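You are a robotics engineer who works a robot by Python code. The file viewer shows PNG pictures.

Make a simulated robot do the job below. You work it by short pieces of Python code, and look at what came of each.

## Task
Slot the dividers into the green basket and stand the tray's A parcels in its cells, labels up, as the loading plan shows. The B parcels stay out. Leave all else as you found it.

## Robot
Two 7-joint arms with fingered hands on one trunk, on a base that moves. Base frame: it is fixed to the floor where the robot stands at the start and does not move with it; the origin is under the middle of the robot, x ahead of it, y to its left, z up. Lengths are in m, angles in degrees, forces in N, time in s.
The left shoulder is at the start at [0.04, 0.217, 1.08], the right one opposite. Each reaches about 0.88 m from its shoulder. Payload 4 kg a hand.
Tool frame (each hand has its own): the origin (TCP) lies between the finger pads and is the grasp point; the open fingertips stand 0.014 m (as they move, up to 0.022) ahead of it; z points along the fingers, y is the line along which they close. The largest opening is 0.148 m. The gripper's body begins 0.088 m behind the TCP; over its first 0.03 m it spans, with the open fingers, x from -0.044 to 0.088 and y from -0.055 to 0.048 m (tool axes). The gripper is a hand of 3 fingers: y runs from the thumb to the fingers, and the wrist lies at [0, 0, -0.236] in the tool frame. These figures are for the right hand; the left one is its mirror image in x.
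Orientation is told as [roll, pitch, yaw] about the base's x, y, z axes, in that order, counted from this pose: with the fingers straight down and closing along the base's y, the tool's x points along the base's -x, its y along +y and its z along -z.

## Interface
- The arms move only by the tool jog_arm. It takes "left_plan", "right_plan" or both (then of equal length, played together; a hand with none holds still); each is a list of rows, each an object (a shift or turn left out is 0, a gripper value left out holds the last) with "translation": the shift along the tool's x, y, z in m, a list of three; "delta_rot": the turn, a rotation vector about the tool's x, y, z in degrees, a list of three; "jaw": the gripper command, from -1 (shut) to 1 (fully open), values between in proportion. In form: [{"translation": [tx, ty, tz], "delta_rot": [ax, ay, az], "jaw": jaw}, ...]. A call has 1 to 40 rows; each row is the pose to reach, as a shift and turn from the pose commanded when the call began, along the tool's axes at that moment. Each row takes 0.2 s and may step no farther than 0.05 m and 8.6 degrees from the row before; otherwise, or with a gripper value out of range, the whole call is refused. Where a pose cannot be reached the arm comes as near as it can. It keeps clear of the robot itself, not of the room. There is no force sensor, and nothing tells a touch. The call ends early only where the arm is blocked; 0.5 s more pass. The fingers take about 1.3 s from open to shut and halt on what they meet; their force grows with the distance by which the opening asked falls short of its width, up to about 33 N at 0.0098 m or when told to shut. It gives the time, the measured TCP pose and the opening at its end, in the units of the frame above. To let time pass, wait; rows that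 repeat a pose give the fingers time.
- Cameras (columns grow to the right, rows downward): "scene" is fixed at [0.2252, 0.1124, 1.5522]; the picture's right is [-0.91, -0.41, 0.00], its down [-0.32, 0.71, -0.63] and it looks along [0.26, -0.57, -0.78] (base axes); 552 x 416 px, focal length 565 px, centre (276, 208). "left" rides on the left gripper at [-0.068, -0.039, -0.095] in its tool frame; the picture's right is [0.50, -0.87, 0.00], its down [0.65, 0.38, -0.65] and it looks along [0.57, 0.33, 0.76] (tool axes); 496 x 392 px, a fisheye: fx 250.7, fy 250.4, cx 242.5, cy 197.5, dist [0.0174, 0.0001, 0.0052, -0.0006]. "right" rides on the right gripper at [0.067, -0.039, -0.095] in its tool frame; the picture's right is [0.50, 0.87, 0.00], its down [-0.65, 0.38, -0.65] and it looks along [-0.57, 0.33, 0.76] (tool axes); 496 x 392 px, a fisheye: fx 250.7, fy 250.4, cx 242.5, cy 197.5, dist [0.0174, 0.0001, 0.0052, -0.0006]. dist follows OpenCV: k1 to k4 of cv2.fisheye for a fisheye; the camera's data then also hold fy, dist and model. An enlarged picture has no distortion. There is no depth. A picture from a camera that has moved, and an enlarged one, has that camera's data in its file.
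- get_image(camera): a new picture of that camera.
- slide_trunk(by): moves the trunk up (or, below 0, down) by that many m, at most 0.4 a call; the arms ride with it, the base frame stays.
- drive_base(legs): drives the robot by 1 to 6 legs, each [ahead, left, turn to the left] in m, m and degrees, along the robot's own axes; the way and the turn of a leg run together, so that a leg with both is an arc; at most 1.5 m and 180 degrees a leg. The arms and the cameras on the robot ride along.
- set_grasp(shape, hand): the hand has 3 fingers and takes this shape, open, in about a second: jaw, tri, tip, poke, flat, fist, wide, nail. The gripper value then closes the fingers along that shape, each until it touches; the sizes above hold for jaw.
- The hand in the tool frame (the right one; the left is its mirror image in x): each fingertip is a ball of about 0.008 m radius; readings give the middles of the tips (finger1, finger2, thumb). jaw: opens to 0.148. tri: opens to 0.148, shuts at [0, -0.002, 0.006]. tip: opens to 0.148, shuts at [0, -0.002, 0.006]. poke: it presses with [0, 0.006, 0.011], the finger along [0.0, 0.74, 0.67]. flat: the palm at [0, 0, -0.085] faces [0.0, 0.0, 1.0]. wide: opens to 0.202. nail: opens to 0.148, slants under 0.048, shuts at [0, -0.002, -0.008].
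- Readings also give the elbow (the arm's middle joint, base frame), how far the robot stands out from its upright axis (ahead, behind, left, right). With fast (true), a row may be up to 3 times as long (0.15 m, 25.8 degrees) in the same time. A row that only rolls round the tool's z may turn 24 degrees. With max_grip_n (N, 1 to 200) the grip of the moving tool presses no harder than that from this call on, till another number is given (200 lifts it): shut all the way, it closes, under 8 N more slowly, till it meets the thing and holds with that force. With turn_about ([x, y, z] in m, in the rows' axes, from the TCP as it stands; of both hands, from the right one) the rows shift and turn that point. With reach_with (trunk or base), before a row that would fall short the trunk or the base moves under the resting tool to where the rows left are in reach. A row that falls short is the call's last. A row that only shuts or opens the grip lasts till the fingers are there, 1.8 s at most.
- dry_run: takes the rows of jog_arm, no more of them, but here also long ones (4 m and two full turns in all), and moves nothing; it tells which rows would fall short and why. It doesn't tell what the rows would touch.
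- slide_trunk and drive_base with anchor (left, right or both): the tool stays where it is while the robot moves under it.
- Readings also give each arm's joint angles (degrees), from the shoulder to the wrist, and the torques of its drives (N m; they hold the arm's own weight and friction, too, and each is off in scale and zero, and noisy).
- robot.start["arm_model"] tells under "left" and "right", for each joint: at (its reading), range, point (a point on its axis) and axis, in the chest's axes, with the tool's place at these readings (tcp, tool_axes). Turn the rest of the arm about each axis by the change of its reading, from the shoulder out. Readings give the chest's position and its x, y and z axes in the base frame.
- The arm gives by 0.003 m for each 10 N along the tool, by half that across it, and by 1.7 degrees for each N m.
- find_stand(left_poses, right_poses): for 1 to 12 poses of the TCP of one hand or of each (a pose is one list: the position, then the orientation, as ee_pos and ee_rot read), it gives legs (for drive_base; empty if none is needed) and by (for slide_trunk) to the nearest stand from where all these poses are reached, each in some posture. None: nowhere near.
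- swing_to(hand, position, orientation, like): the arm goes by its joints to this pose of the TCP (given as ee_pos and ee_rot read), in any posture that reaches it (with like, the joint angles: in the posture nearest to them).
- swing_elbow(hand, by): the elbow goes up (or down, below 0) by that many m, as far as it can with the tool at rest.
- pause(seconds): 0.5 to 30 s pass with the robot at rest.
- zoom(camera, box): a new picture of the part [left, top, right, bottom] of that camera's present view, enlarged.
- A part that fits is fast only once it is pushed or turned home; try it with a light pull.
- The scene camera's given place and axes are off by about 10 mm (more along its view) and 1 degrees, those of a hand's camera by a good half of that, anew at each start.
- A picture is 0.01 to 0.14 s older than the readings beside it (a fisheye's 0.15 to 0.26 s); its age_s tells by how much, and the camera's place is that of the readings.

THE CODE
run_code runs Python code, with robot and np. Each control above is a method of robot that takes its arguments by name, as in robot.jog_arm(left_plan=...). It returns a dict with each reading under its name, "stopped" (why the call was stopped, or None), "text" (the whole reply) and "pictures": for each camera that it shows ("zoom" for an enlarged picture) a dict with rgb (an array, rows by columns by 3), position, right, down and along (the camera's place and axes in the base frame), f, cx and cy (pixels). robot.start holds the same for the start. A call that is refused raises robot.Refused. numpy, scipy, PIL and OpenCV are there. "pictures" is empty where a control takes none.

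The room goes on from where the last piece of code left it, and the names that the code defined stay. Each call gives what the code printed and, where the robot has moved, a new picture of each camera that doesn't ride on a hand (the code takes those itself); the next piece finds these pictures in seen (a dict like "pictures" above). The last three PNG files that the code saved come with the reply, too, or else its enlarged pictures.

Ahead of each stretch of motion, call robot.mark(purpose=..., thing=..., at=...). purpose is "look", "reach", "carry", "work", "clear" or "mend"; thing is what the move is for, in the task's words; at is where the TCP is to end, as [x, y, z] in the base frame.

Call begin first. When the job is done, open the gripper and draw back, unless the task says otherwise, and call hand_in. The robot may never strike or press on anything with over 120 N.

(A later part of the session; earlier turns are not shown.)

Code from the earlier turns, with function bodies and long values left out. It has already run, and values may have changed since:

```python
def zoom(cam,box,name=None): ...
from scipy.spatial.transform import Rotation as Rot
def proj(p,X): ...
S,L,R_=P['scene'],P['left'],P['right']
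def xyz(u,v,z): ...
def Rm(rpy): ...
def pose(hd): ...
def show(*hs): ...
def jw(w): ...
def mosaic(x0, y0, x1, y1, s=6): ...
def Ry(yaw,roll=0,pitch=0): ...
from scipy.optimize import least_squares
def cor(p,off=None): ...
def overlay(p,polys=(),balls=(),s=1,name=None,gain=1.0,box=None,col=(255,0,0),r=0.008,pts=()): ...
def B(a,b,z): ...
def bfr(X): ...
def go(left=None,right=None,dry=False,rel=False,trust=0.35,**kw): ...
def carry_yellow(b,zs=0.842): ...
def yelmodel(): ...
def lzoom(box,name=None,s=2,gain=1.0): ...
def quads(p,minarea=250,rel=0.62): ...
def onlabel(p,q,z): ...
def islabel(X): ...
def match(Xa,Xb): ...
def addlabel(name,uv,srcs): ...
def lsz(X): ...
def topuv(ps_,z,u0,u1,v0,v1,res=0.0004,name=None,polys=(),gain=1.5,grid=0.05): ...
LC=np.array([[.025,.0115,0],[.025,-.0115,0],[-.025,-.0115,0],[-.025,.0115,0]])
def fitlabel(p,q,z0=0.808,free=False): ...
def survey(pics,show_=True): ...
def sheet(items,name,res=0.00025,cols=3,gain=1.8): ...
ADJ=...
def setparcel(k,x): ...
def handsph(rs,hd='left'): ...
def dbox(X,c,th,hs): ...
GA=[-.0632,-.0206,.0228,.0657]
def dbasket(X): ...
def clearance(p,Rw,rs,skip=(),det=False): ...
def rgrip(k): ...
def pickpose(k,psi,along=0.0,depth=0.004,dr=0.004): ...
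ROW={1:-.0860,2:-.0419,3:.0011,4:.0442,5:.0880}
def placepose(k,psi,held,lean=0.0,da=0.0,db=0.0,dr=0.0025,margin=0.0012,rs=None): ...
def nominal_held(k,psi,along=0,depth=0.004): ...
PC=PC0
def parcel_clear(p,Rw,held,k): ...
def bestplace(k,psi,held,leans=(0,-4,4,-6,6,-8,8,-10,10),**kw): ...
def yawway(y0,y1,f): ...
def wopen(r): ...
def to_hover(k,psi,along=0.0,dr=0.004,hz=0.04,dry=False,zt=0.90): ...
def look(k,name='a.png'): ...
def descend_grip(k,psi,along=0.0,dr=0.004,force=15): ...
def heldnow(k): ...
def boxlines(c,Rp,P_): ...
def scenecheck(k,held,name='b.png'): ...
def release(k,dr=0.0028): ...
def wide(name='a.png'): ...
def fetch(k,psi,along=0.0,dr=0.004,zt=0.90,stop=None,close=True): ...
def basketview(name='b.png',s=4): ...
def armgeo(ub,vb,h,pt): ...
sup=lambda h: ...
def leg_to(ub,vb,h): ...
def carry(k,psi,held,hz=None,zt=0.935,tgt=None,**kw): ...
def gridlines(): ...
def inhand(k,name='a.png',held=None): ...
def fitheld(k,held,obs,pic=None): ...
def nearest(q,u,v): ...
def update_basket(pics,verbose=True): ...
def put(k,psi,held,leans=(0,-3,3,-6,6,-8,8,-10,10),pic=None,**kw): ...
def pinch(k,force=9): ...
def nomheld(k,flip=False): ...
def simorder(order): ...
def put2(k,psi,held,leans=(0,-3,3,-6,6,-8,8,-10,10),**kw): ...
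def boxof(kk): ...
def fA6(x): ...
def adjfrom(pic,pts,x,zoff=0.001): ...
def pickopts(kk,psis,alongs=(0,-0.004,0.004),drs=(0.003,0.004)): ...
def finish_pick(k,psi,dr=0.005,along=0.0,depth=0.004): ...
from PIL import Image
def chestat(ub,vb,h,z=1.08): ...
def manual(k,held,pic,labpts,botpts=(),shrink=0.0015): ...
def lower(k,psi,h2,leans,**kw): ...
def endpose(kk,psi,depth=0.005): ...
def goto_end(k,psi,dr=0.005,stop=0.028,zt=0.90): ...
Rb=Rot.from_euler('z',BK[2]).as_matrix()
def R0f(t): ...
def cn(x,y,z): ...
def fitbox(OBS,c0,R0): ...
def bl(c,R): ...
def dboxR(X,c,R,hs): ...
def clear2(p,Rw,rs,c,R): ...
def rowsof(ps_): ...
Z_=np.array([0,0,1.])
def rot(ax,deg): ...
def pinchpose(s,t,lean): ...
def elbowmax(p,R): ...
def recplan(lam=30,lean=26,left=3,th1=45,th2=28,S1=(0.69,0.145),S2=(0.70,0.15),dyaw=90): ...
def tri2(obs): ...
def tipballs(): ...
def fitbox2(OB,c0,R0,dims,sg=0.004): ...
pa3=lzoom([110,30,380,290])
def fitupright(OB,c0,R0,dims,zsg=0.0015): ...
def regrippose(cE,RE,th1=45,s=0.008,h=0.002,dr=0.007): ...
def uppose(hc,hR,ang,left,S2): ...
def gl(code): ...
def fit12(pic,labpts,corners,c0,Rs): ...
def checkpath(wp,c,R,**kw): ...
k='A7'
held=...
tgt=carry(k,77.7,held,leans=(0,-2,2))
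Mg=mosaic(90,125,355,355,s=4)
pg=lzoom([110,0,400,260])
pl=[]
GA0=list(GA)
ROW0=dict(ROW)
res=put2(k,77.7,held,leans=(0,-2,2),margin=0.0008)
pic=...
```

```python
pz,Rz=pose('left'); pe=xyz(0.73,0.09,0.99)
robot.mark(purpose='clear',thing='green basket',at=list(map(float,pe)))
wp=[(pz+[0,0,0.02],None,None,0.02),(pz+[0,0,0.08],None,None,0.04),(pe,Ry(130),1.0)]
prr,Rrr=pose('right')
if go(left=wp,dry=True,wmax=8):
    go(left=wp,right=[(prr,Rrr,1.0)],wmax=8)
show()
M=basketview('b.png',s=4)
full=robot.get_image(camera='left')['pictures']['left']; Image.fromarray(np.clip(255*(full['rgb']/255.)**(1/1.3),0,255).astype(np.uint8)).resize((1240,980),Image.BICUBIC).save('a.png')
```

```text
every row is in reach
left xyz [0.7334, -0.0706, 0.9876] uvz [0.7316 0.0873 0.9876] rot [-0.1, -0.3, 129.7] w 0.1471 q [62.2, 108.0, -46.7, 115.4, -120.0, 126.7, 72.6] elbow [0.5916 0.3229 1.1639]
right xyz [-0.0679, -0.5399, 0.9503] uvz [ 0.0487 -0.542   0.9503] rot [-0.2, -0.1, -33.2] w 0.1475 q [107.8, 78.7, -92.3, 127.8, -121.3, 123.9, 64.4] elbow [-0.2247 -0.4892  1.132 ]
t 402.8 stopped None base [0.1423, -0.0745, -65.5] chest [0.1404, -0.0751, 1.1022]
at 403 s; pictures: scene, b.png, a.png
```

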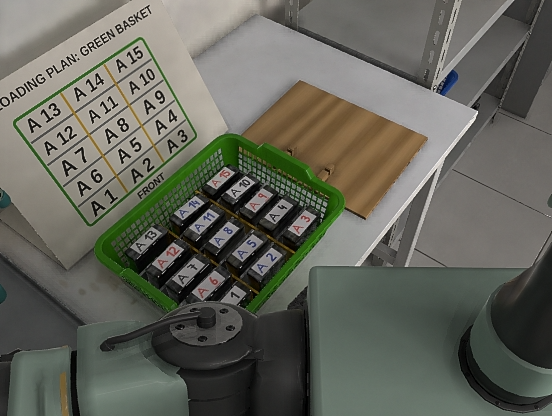

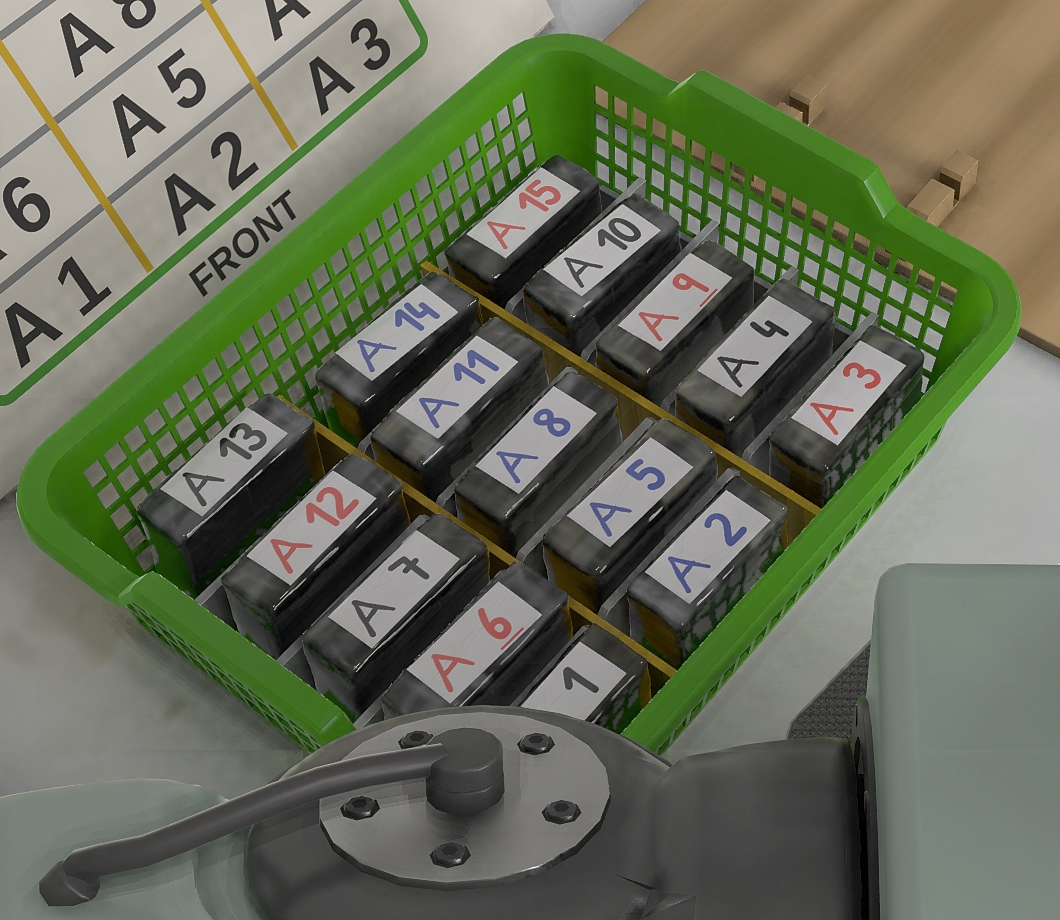

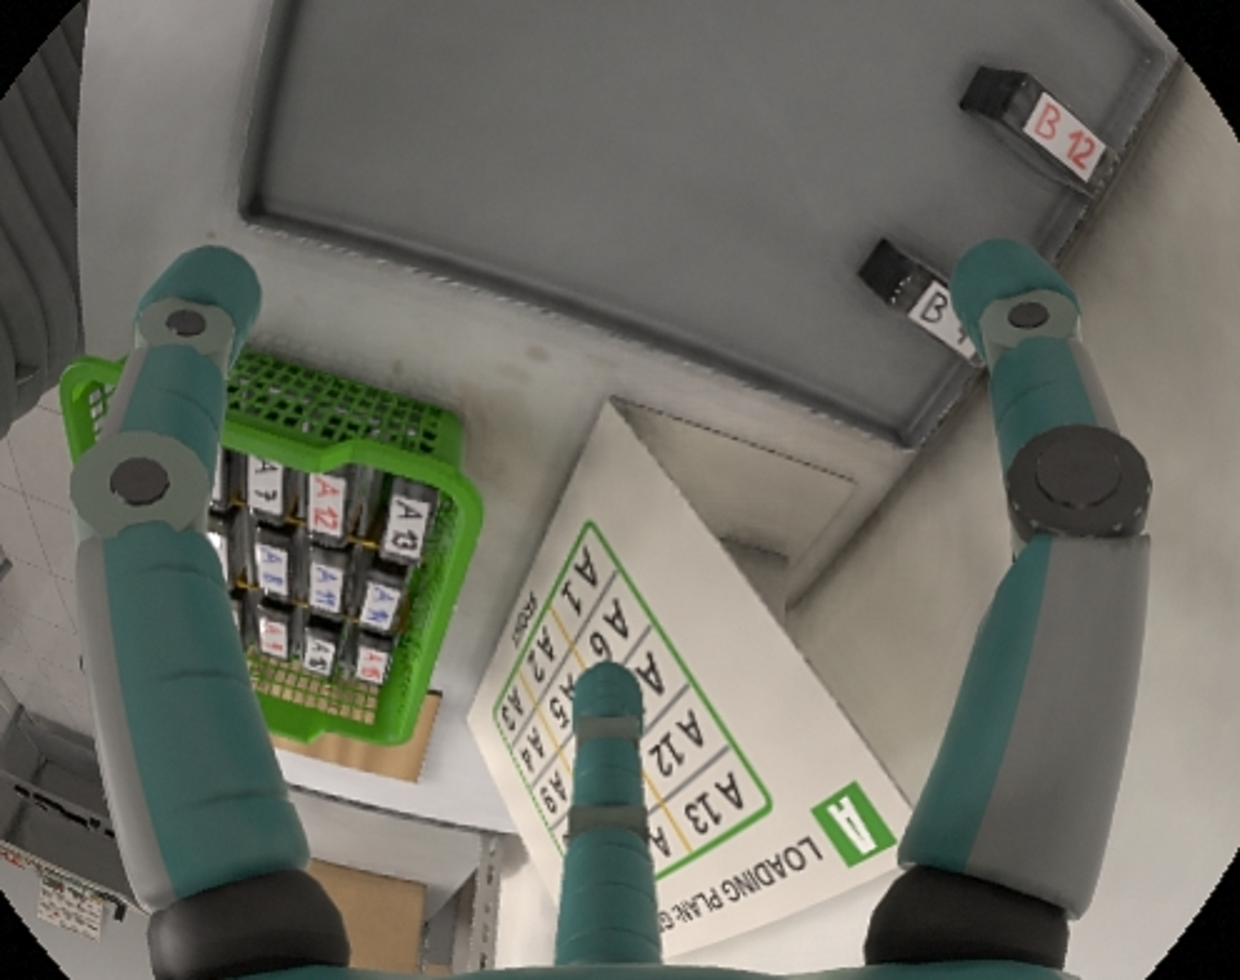

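```python
rimg=robot.get_image(camera='right')['pictures']['right']
print('B7 in left',proj(full,PC['B7']['c'])[0],'right',proj(rimg,PC['B7']['c'])[0],'scene',proj(S,PC['B7']['c'])[0])
Ma=mosaic(112,212,182,282,s=10); overlay(Ma,name='b.png',gain=1.6)
uv=proj(full,PC['A13']['c'])[0]; pz_=lzoom([int(uv[0]-45),int(uv[1]-42),int(uv[0]+45),int(uv[1]+42)]); overlay(pz_,s=2,name='a.png',gain=1.4)
X13=[]
for (u1,v1),(u2,v2) in zip([(865,267),(752,342),(797,533),(891,492)],[(160,489),(192,514),(277,436),(247,410)]):
    X13.append(bfr(tri2([(pg,u1/2,v1/2),(M,u2,v2)])))
print(np.array(X13))
uvr=proj(rimg,PC['B7']['c'])[0]
if 20<uvr[0]<476 and 20<uvr[1]<372:
    pr3=zoom('right',[int(uvr[0]-30),int(uvr[1]-25),min(496,int(uvr[0]+30)),min(392,int(uvr[1]+25))]); pr3['cam']='right'; overlay(pr3,s=1,name='c.png',gain=1.3,polys=boxof('B7'))
```

```text
B7 in left [300.128  -89.9553] right [424.5098 323.8469] scene [-119.5846  462.0365]
[[0.1039 0.1139 0.8101]
 [0.078  0.1172 0.8209]
 [0.0804 0.0695 0.8179]
 [0.1041 0.0645 0.8115]]
at 403 s; pictures: b.png, a.png, c.png
```

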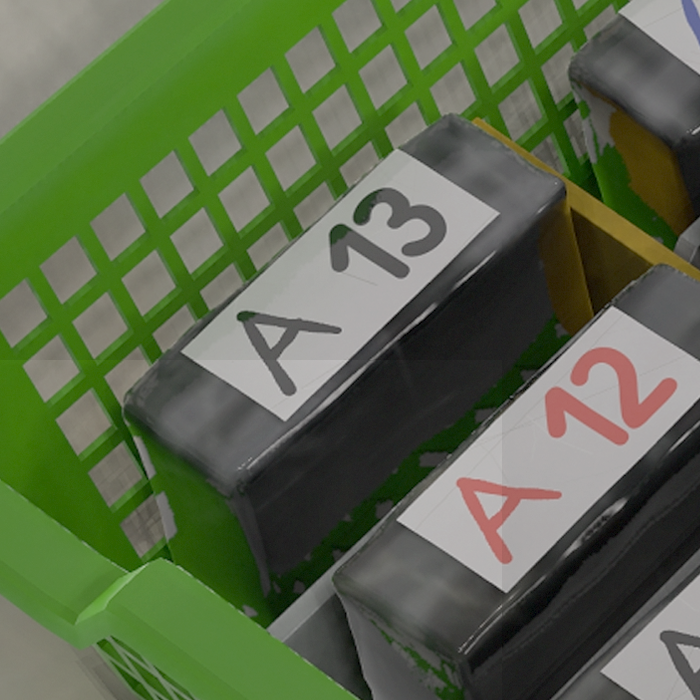

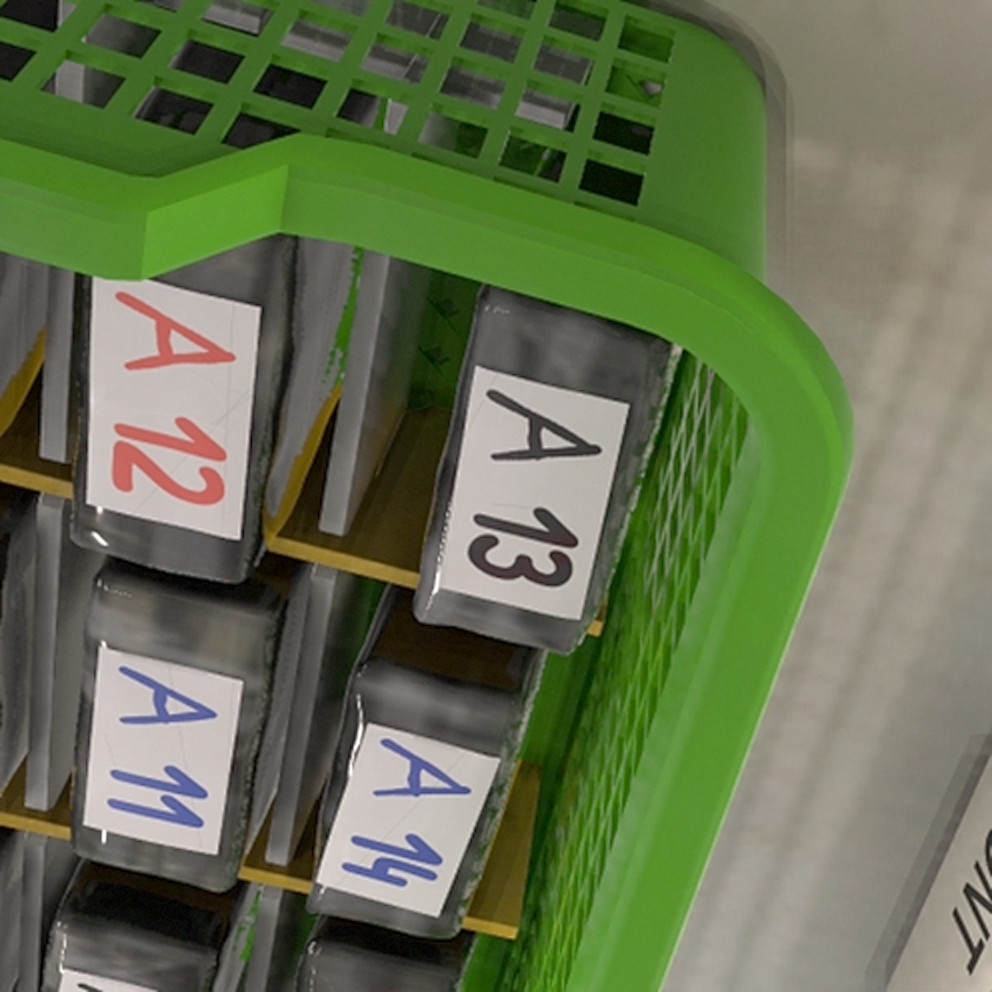

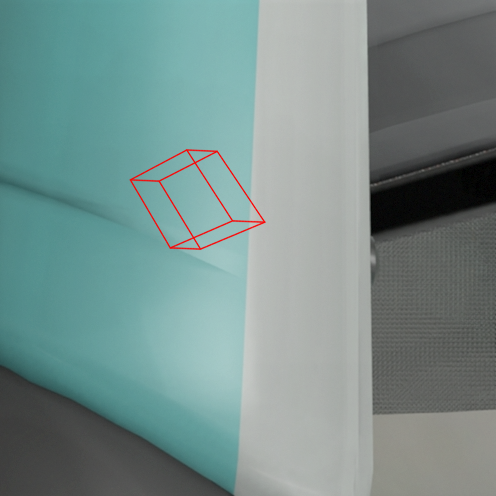

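```python
def fitlab6(views,c0):
    Rs=rot(Z_,77.7); vs=[]
    for q_,pts_,sc in views:
        q_=cor(q_); pts_=np.array(pts_,float)/sc; pr_=proj(q_,LC@Rs.T+c0); pr_=pr_-pr_.mean(0)+pts_.mean(0)
        vs.append((q_,np.array([pts_[np.linalg.norm(pts_-x_,axis=1).argmin()] for x_ in pr_])))
    def f(x_):
        X=LC@(Rot.from_rotvec(x_[3:6]).as_matrix()@Rs).T+x_[:3]; r_=[]
        for i,(q_,o_) in enumerate(vs):
            d_=(proj(q_,X)-o_)*np.linalg.norm(X.mean(0)-q_['position'])/q_['f']*1000; m_=d_.mean(0); r_+=list(((d_-m_)/0.15).ravel())+list(m_/1.5)
        return r_
    s_=least_squares(f,np.r_[c0,0,0,0],x_scale=[.001]*3+[.02]*3); print(bfr(s_.x[:3]),'tilt about a,b,z',np.round(np.degrees(Rb.T@s_.x[3:6]),1),round(float(np.sqrt(np.mean(np.square(s_.fun)))),2))
fitlab6([(Ma,[(181,353),(285,419),(499,215),(400,148)],1),(pz_,[(477,366),(630,402),(582,620),(437,588)],2),(pg,[(865,267),(752,342),(797,533),(891,492)],2),(pa3,[(311,35),(598,20),(587,163),(335,172)],2)],B(0.097,0.089,0.81))
fitlab6([(pz_,[(373,722),(499,757),(438,917),(323,888)],2)],B(0.086,-0.006,0.806))
fitlab6([(pz_,[(98,642),(243,680),(218,856),(83,825)],2)],B(0.044,0.002,0.809))
P13=dict(L=0.074,W=0.028,H=0.053)
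overlay(Ma,name='b.png',gain=1.8,polys=boxlines(B(0.0955,0.089,0.809),rot(Z_,77.7),P13)); overlay(pg,s=2,name='a.png',gain=1.8,polys=boxlines(B(0.094,0.089,0.809),rot(Z_,77.7),P13))
```

```text
[0.0966 0.0867 0.8089] tilt about a,b,z [-0.5  1.   1.7] 2.89
[ 0.0851 -0.0326  0.7856] tilt about a,b,z [-3.3 -0.2 -3.2] 1.14
[0.0457 0.0072 0.8122] tilt about a,b,z [ 0.3 -1.6  0.5] 0.47
at 403 s; pictures: b.png, a.png
```

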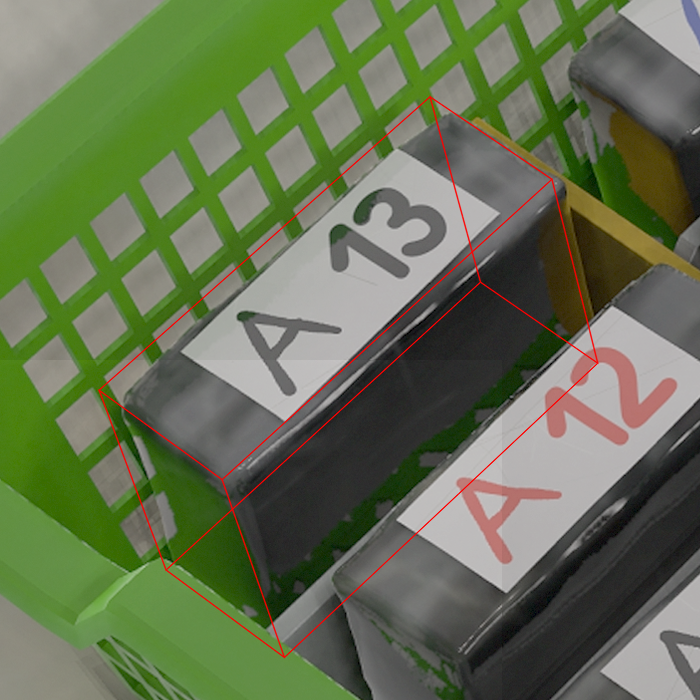

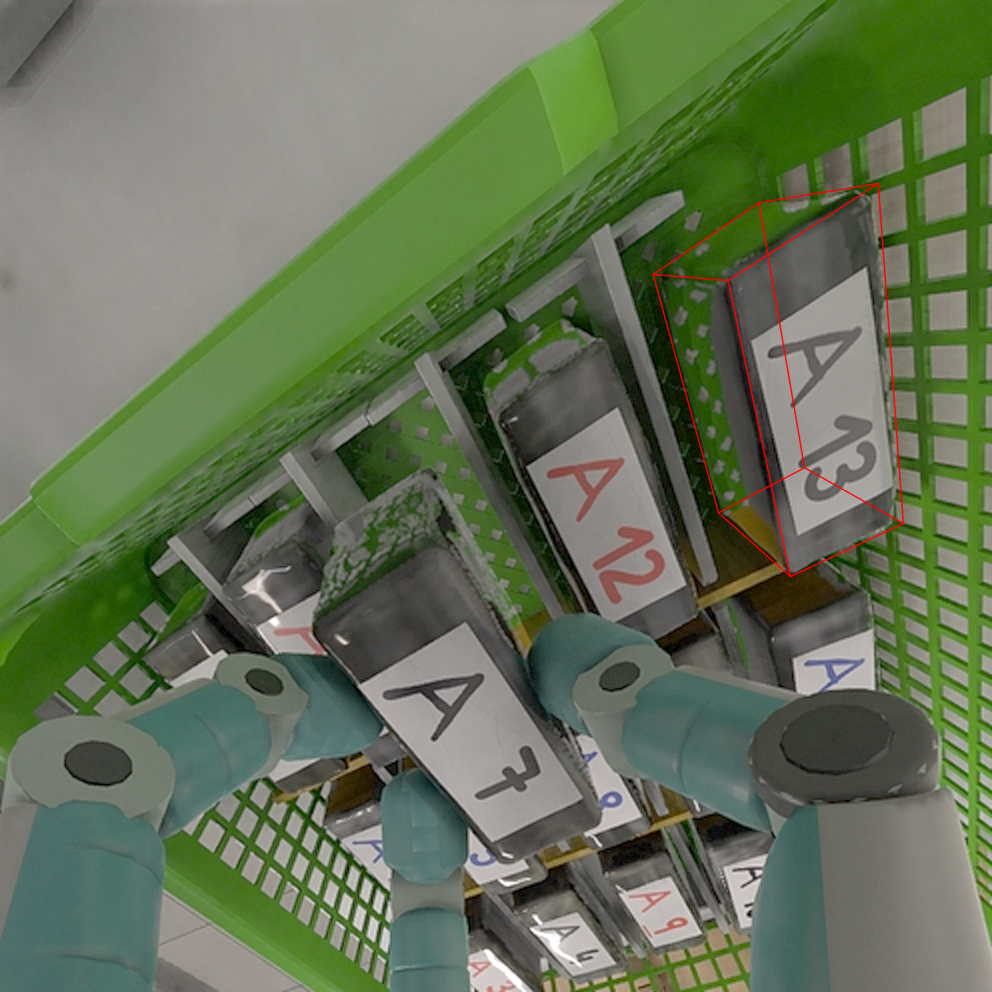

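```python
z_=cor(lzoom([110,30,380,290])); pn_,Rn_=pose('left'); po,Ro=np.array([0.6001,-0.2608,0.8675]),Rm([-0.1,-0.1,-102.0]); Tq=Ro@Rn_.T
z2=dict(z_); z2['position']=po+Tq@(np.array(z_['position'])-pn_)
for ax_ in('right','down','along'): z2[ax_]=Tq@np.array(z_[ax_])
for kk,cc,th_ in(('B7',xyz(0.7076,0.2928,0.812),-8.3),('A15',xyz(0.795,0.075,0.808),-14)):
    for zz in(0.7575,cc[2]):
        print(kk,zz,np.round(proj(z2,np.array([np.r_[(cc+rot(Z_,th_)@[sx*0.037,sy*0.014,0])[:2],zz] for sx,sy in((-1,-1),(1,-1),(1,1),(-1,1))]))*2).tolist())
```

```text
B7 0.7575 [[762.0, 971.0], [655.0, 1000.0], [672.0, 1015.0], [776.0, 987.0]]
B7 0.812 [[791.0, 1065.0], [672.0, 1091.0], [690.0, 1104.0], [806.0, 1079.0]]
A15 0.7575 [[473.0, 841.0], [352.0, 881.0], [381.0, 905.0], [499.0, 868.0]]
A15 0.808 [[473.0, 937.0], [337.0, 975.0], [371.0, 997.0], [501.0, 963.0]]
at 403 s; pictures: 977_zoom.png
```

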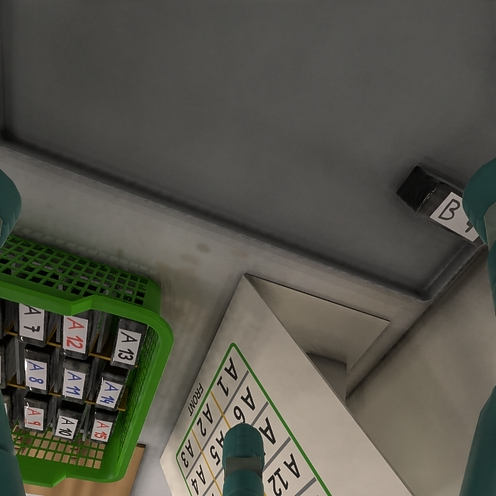

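Request:
hand_in()

```text
Handed in.
```

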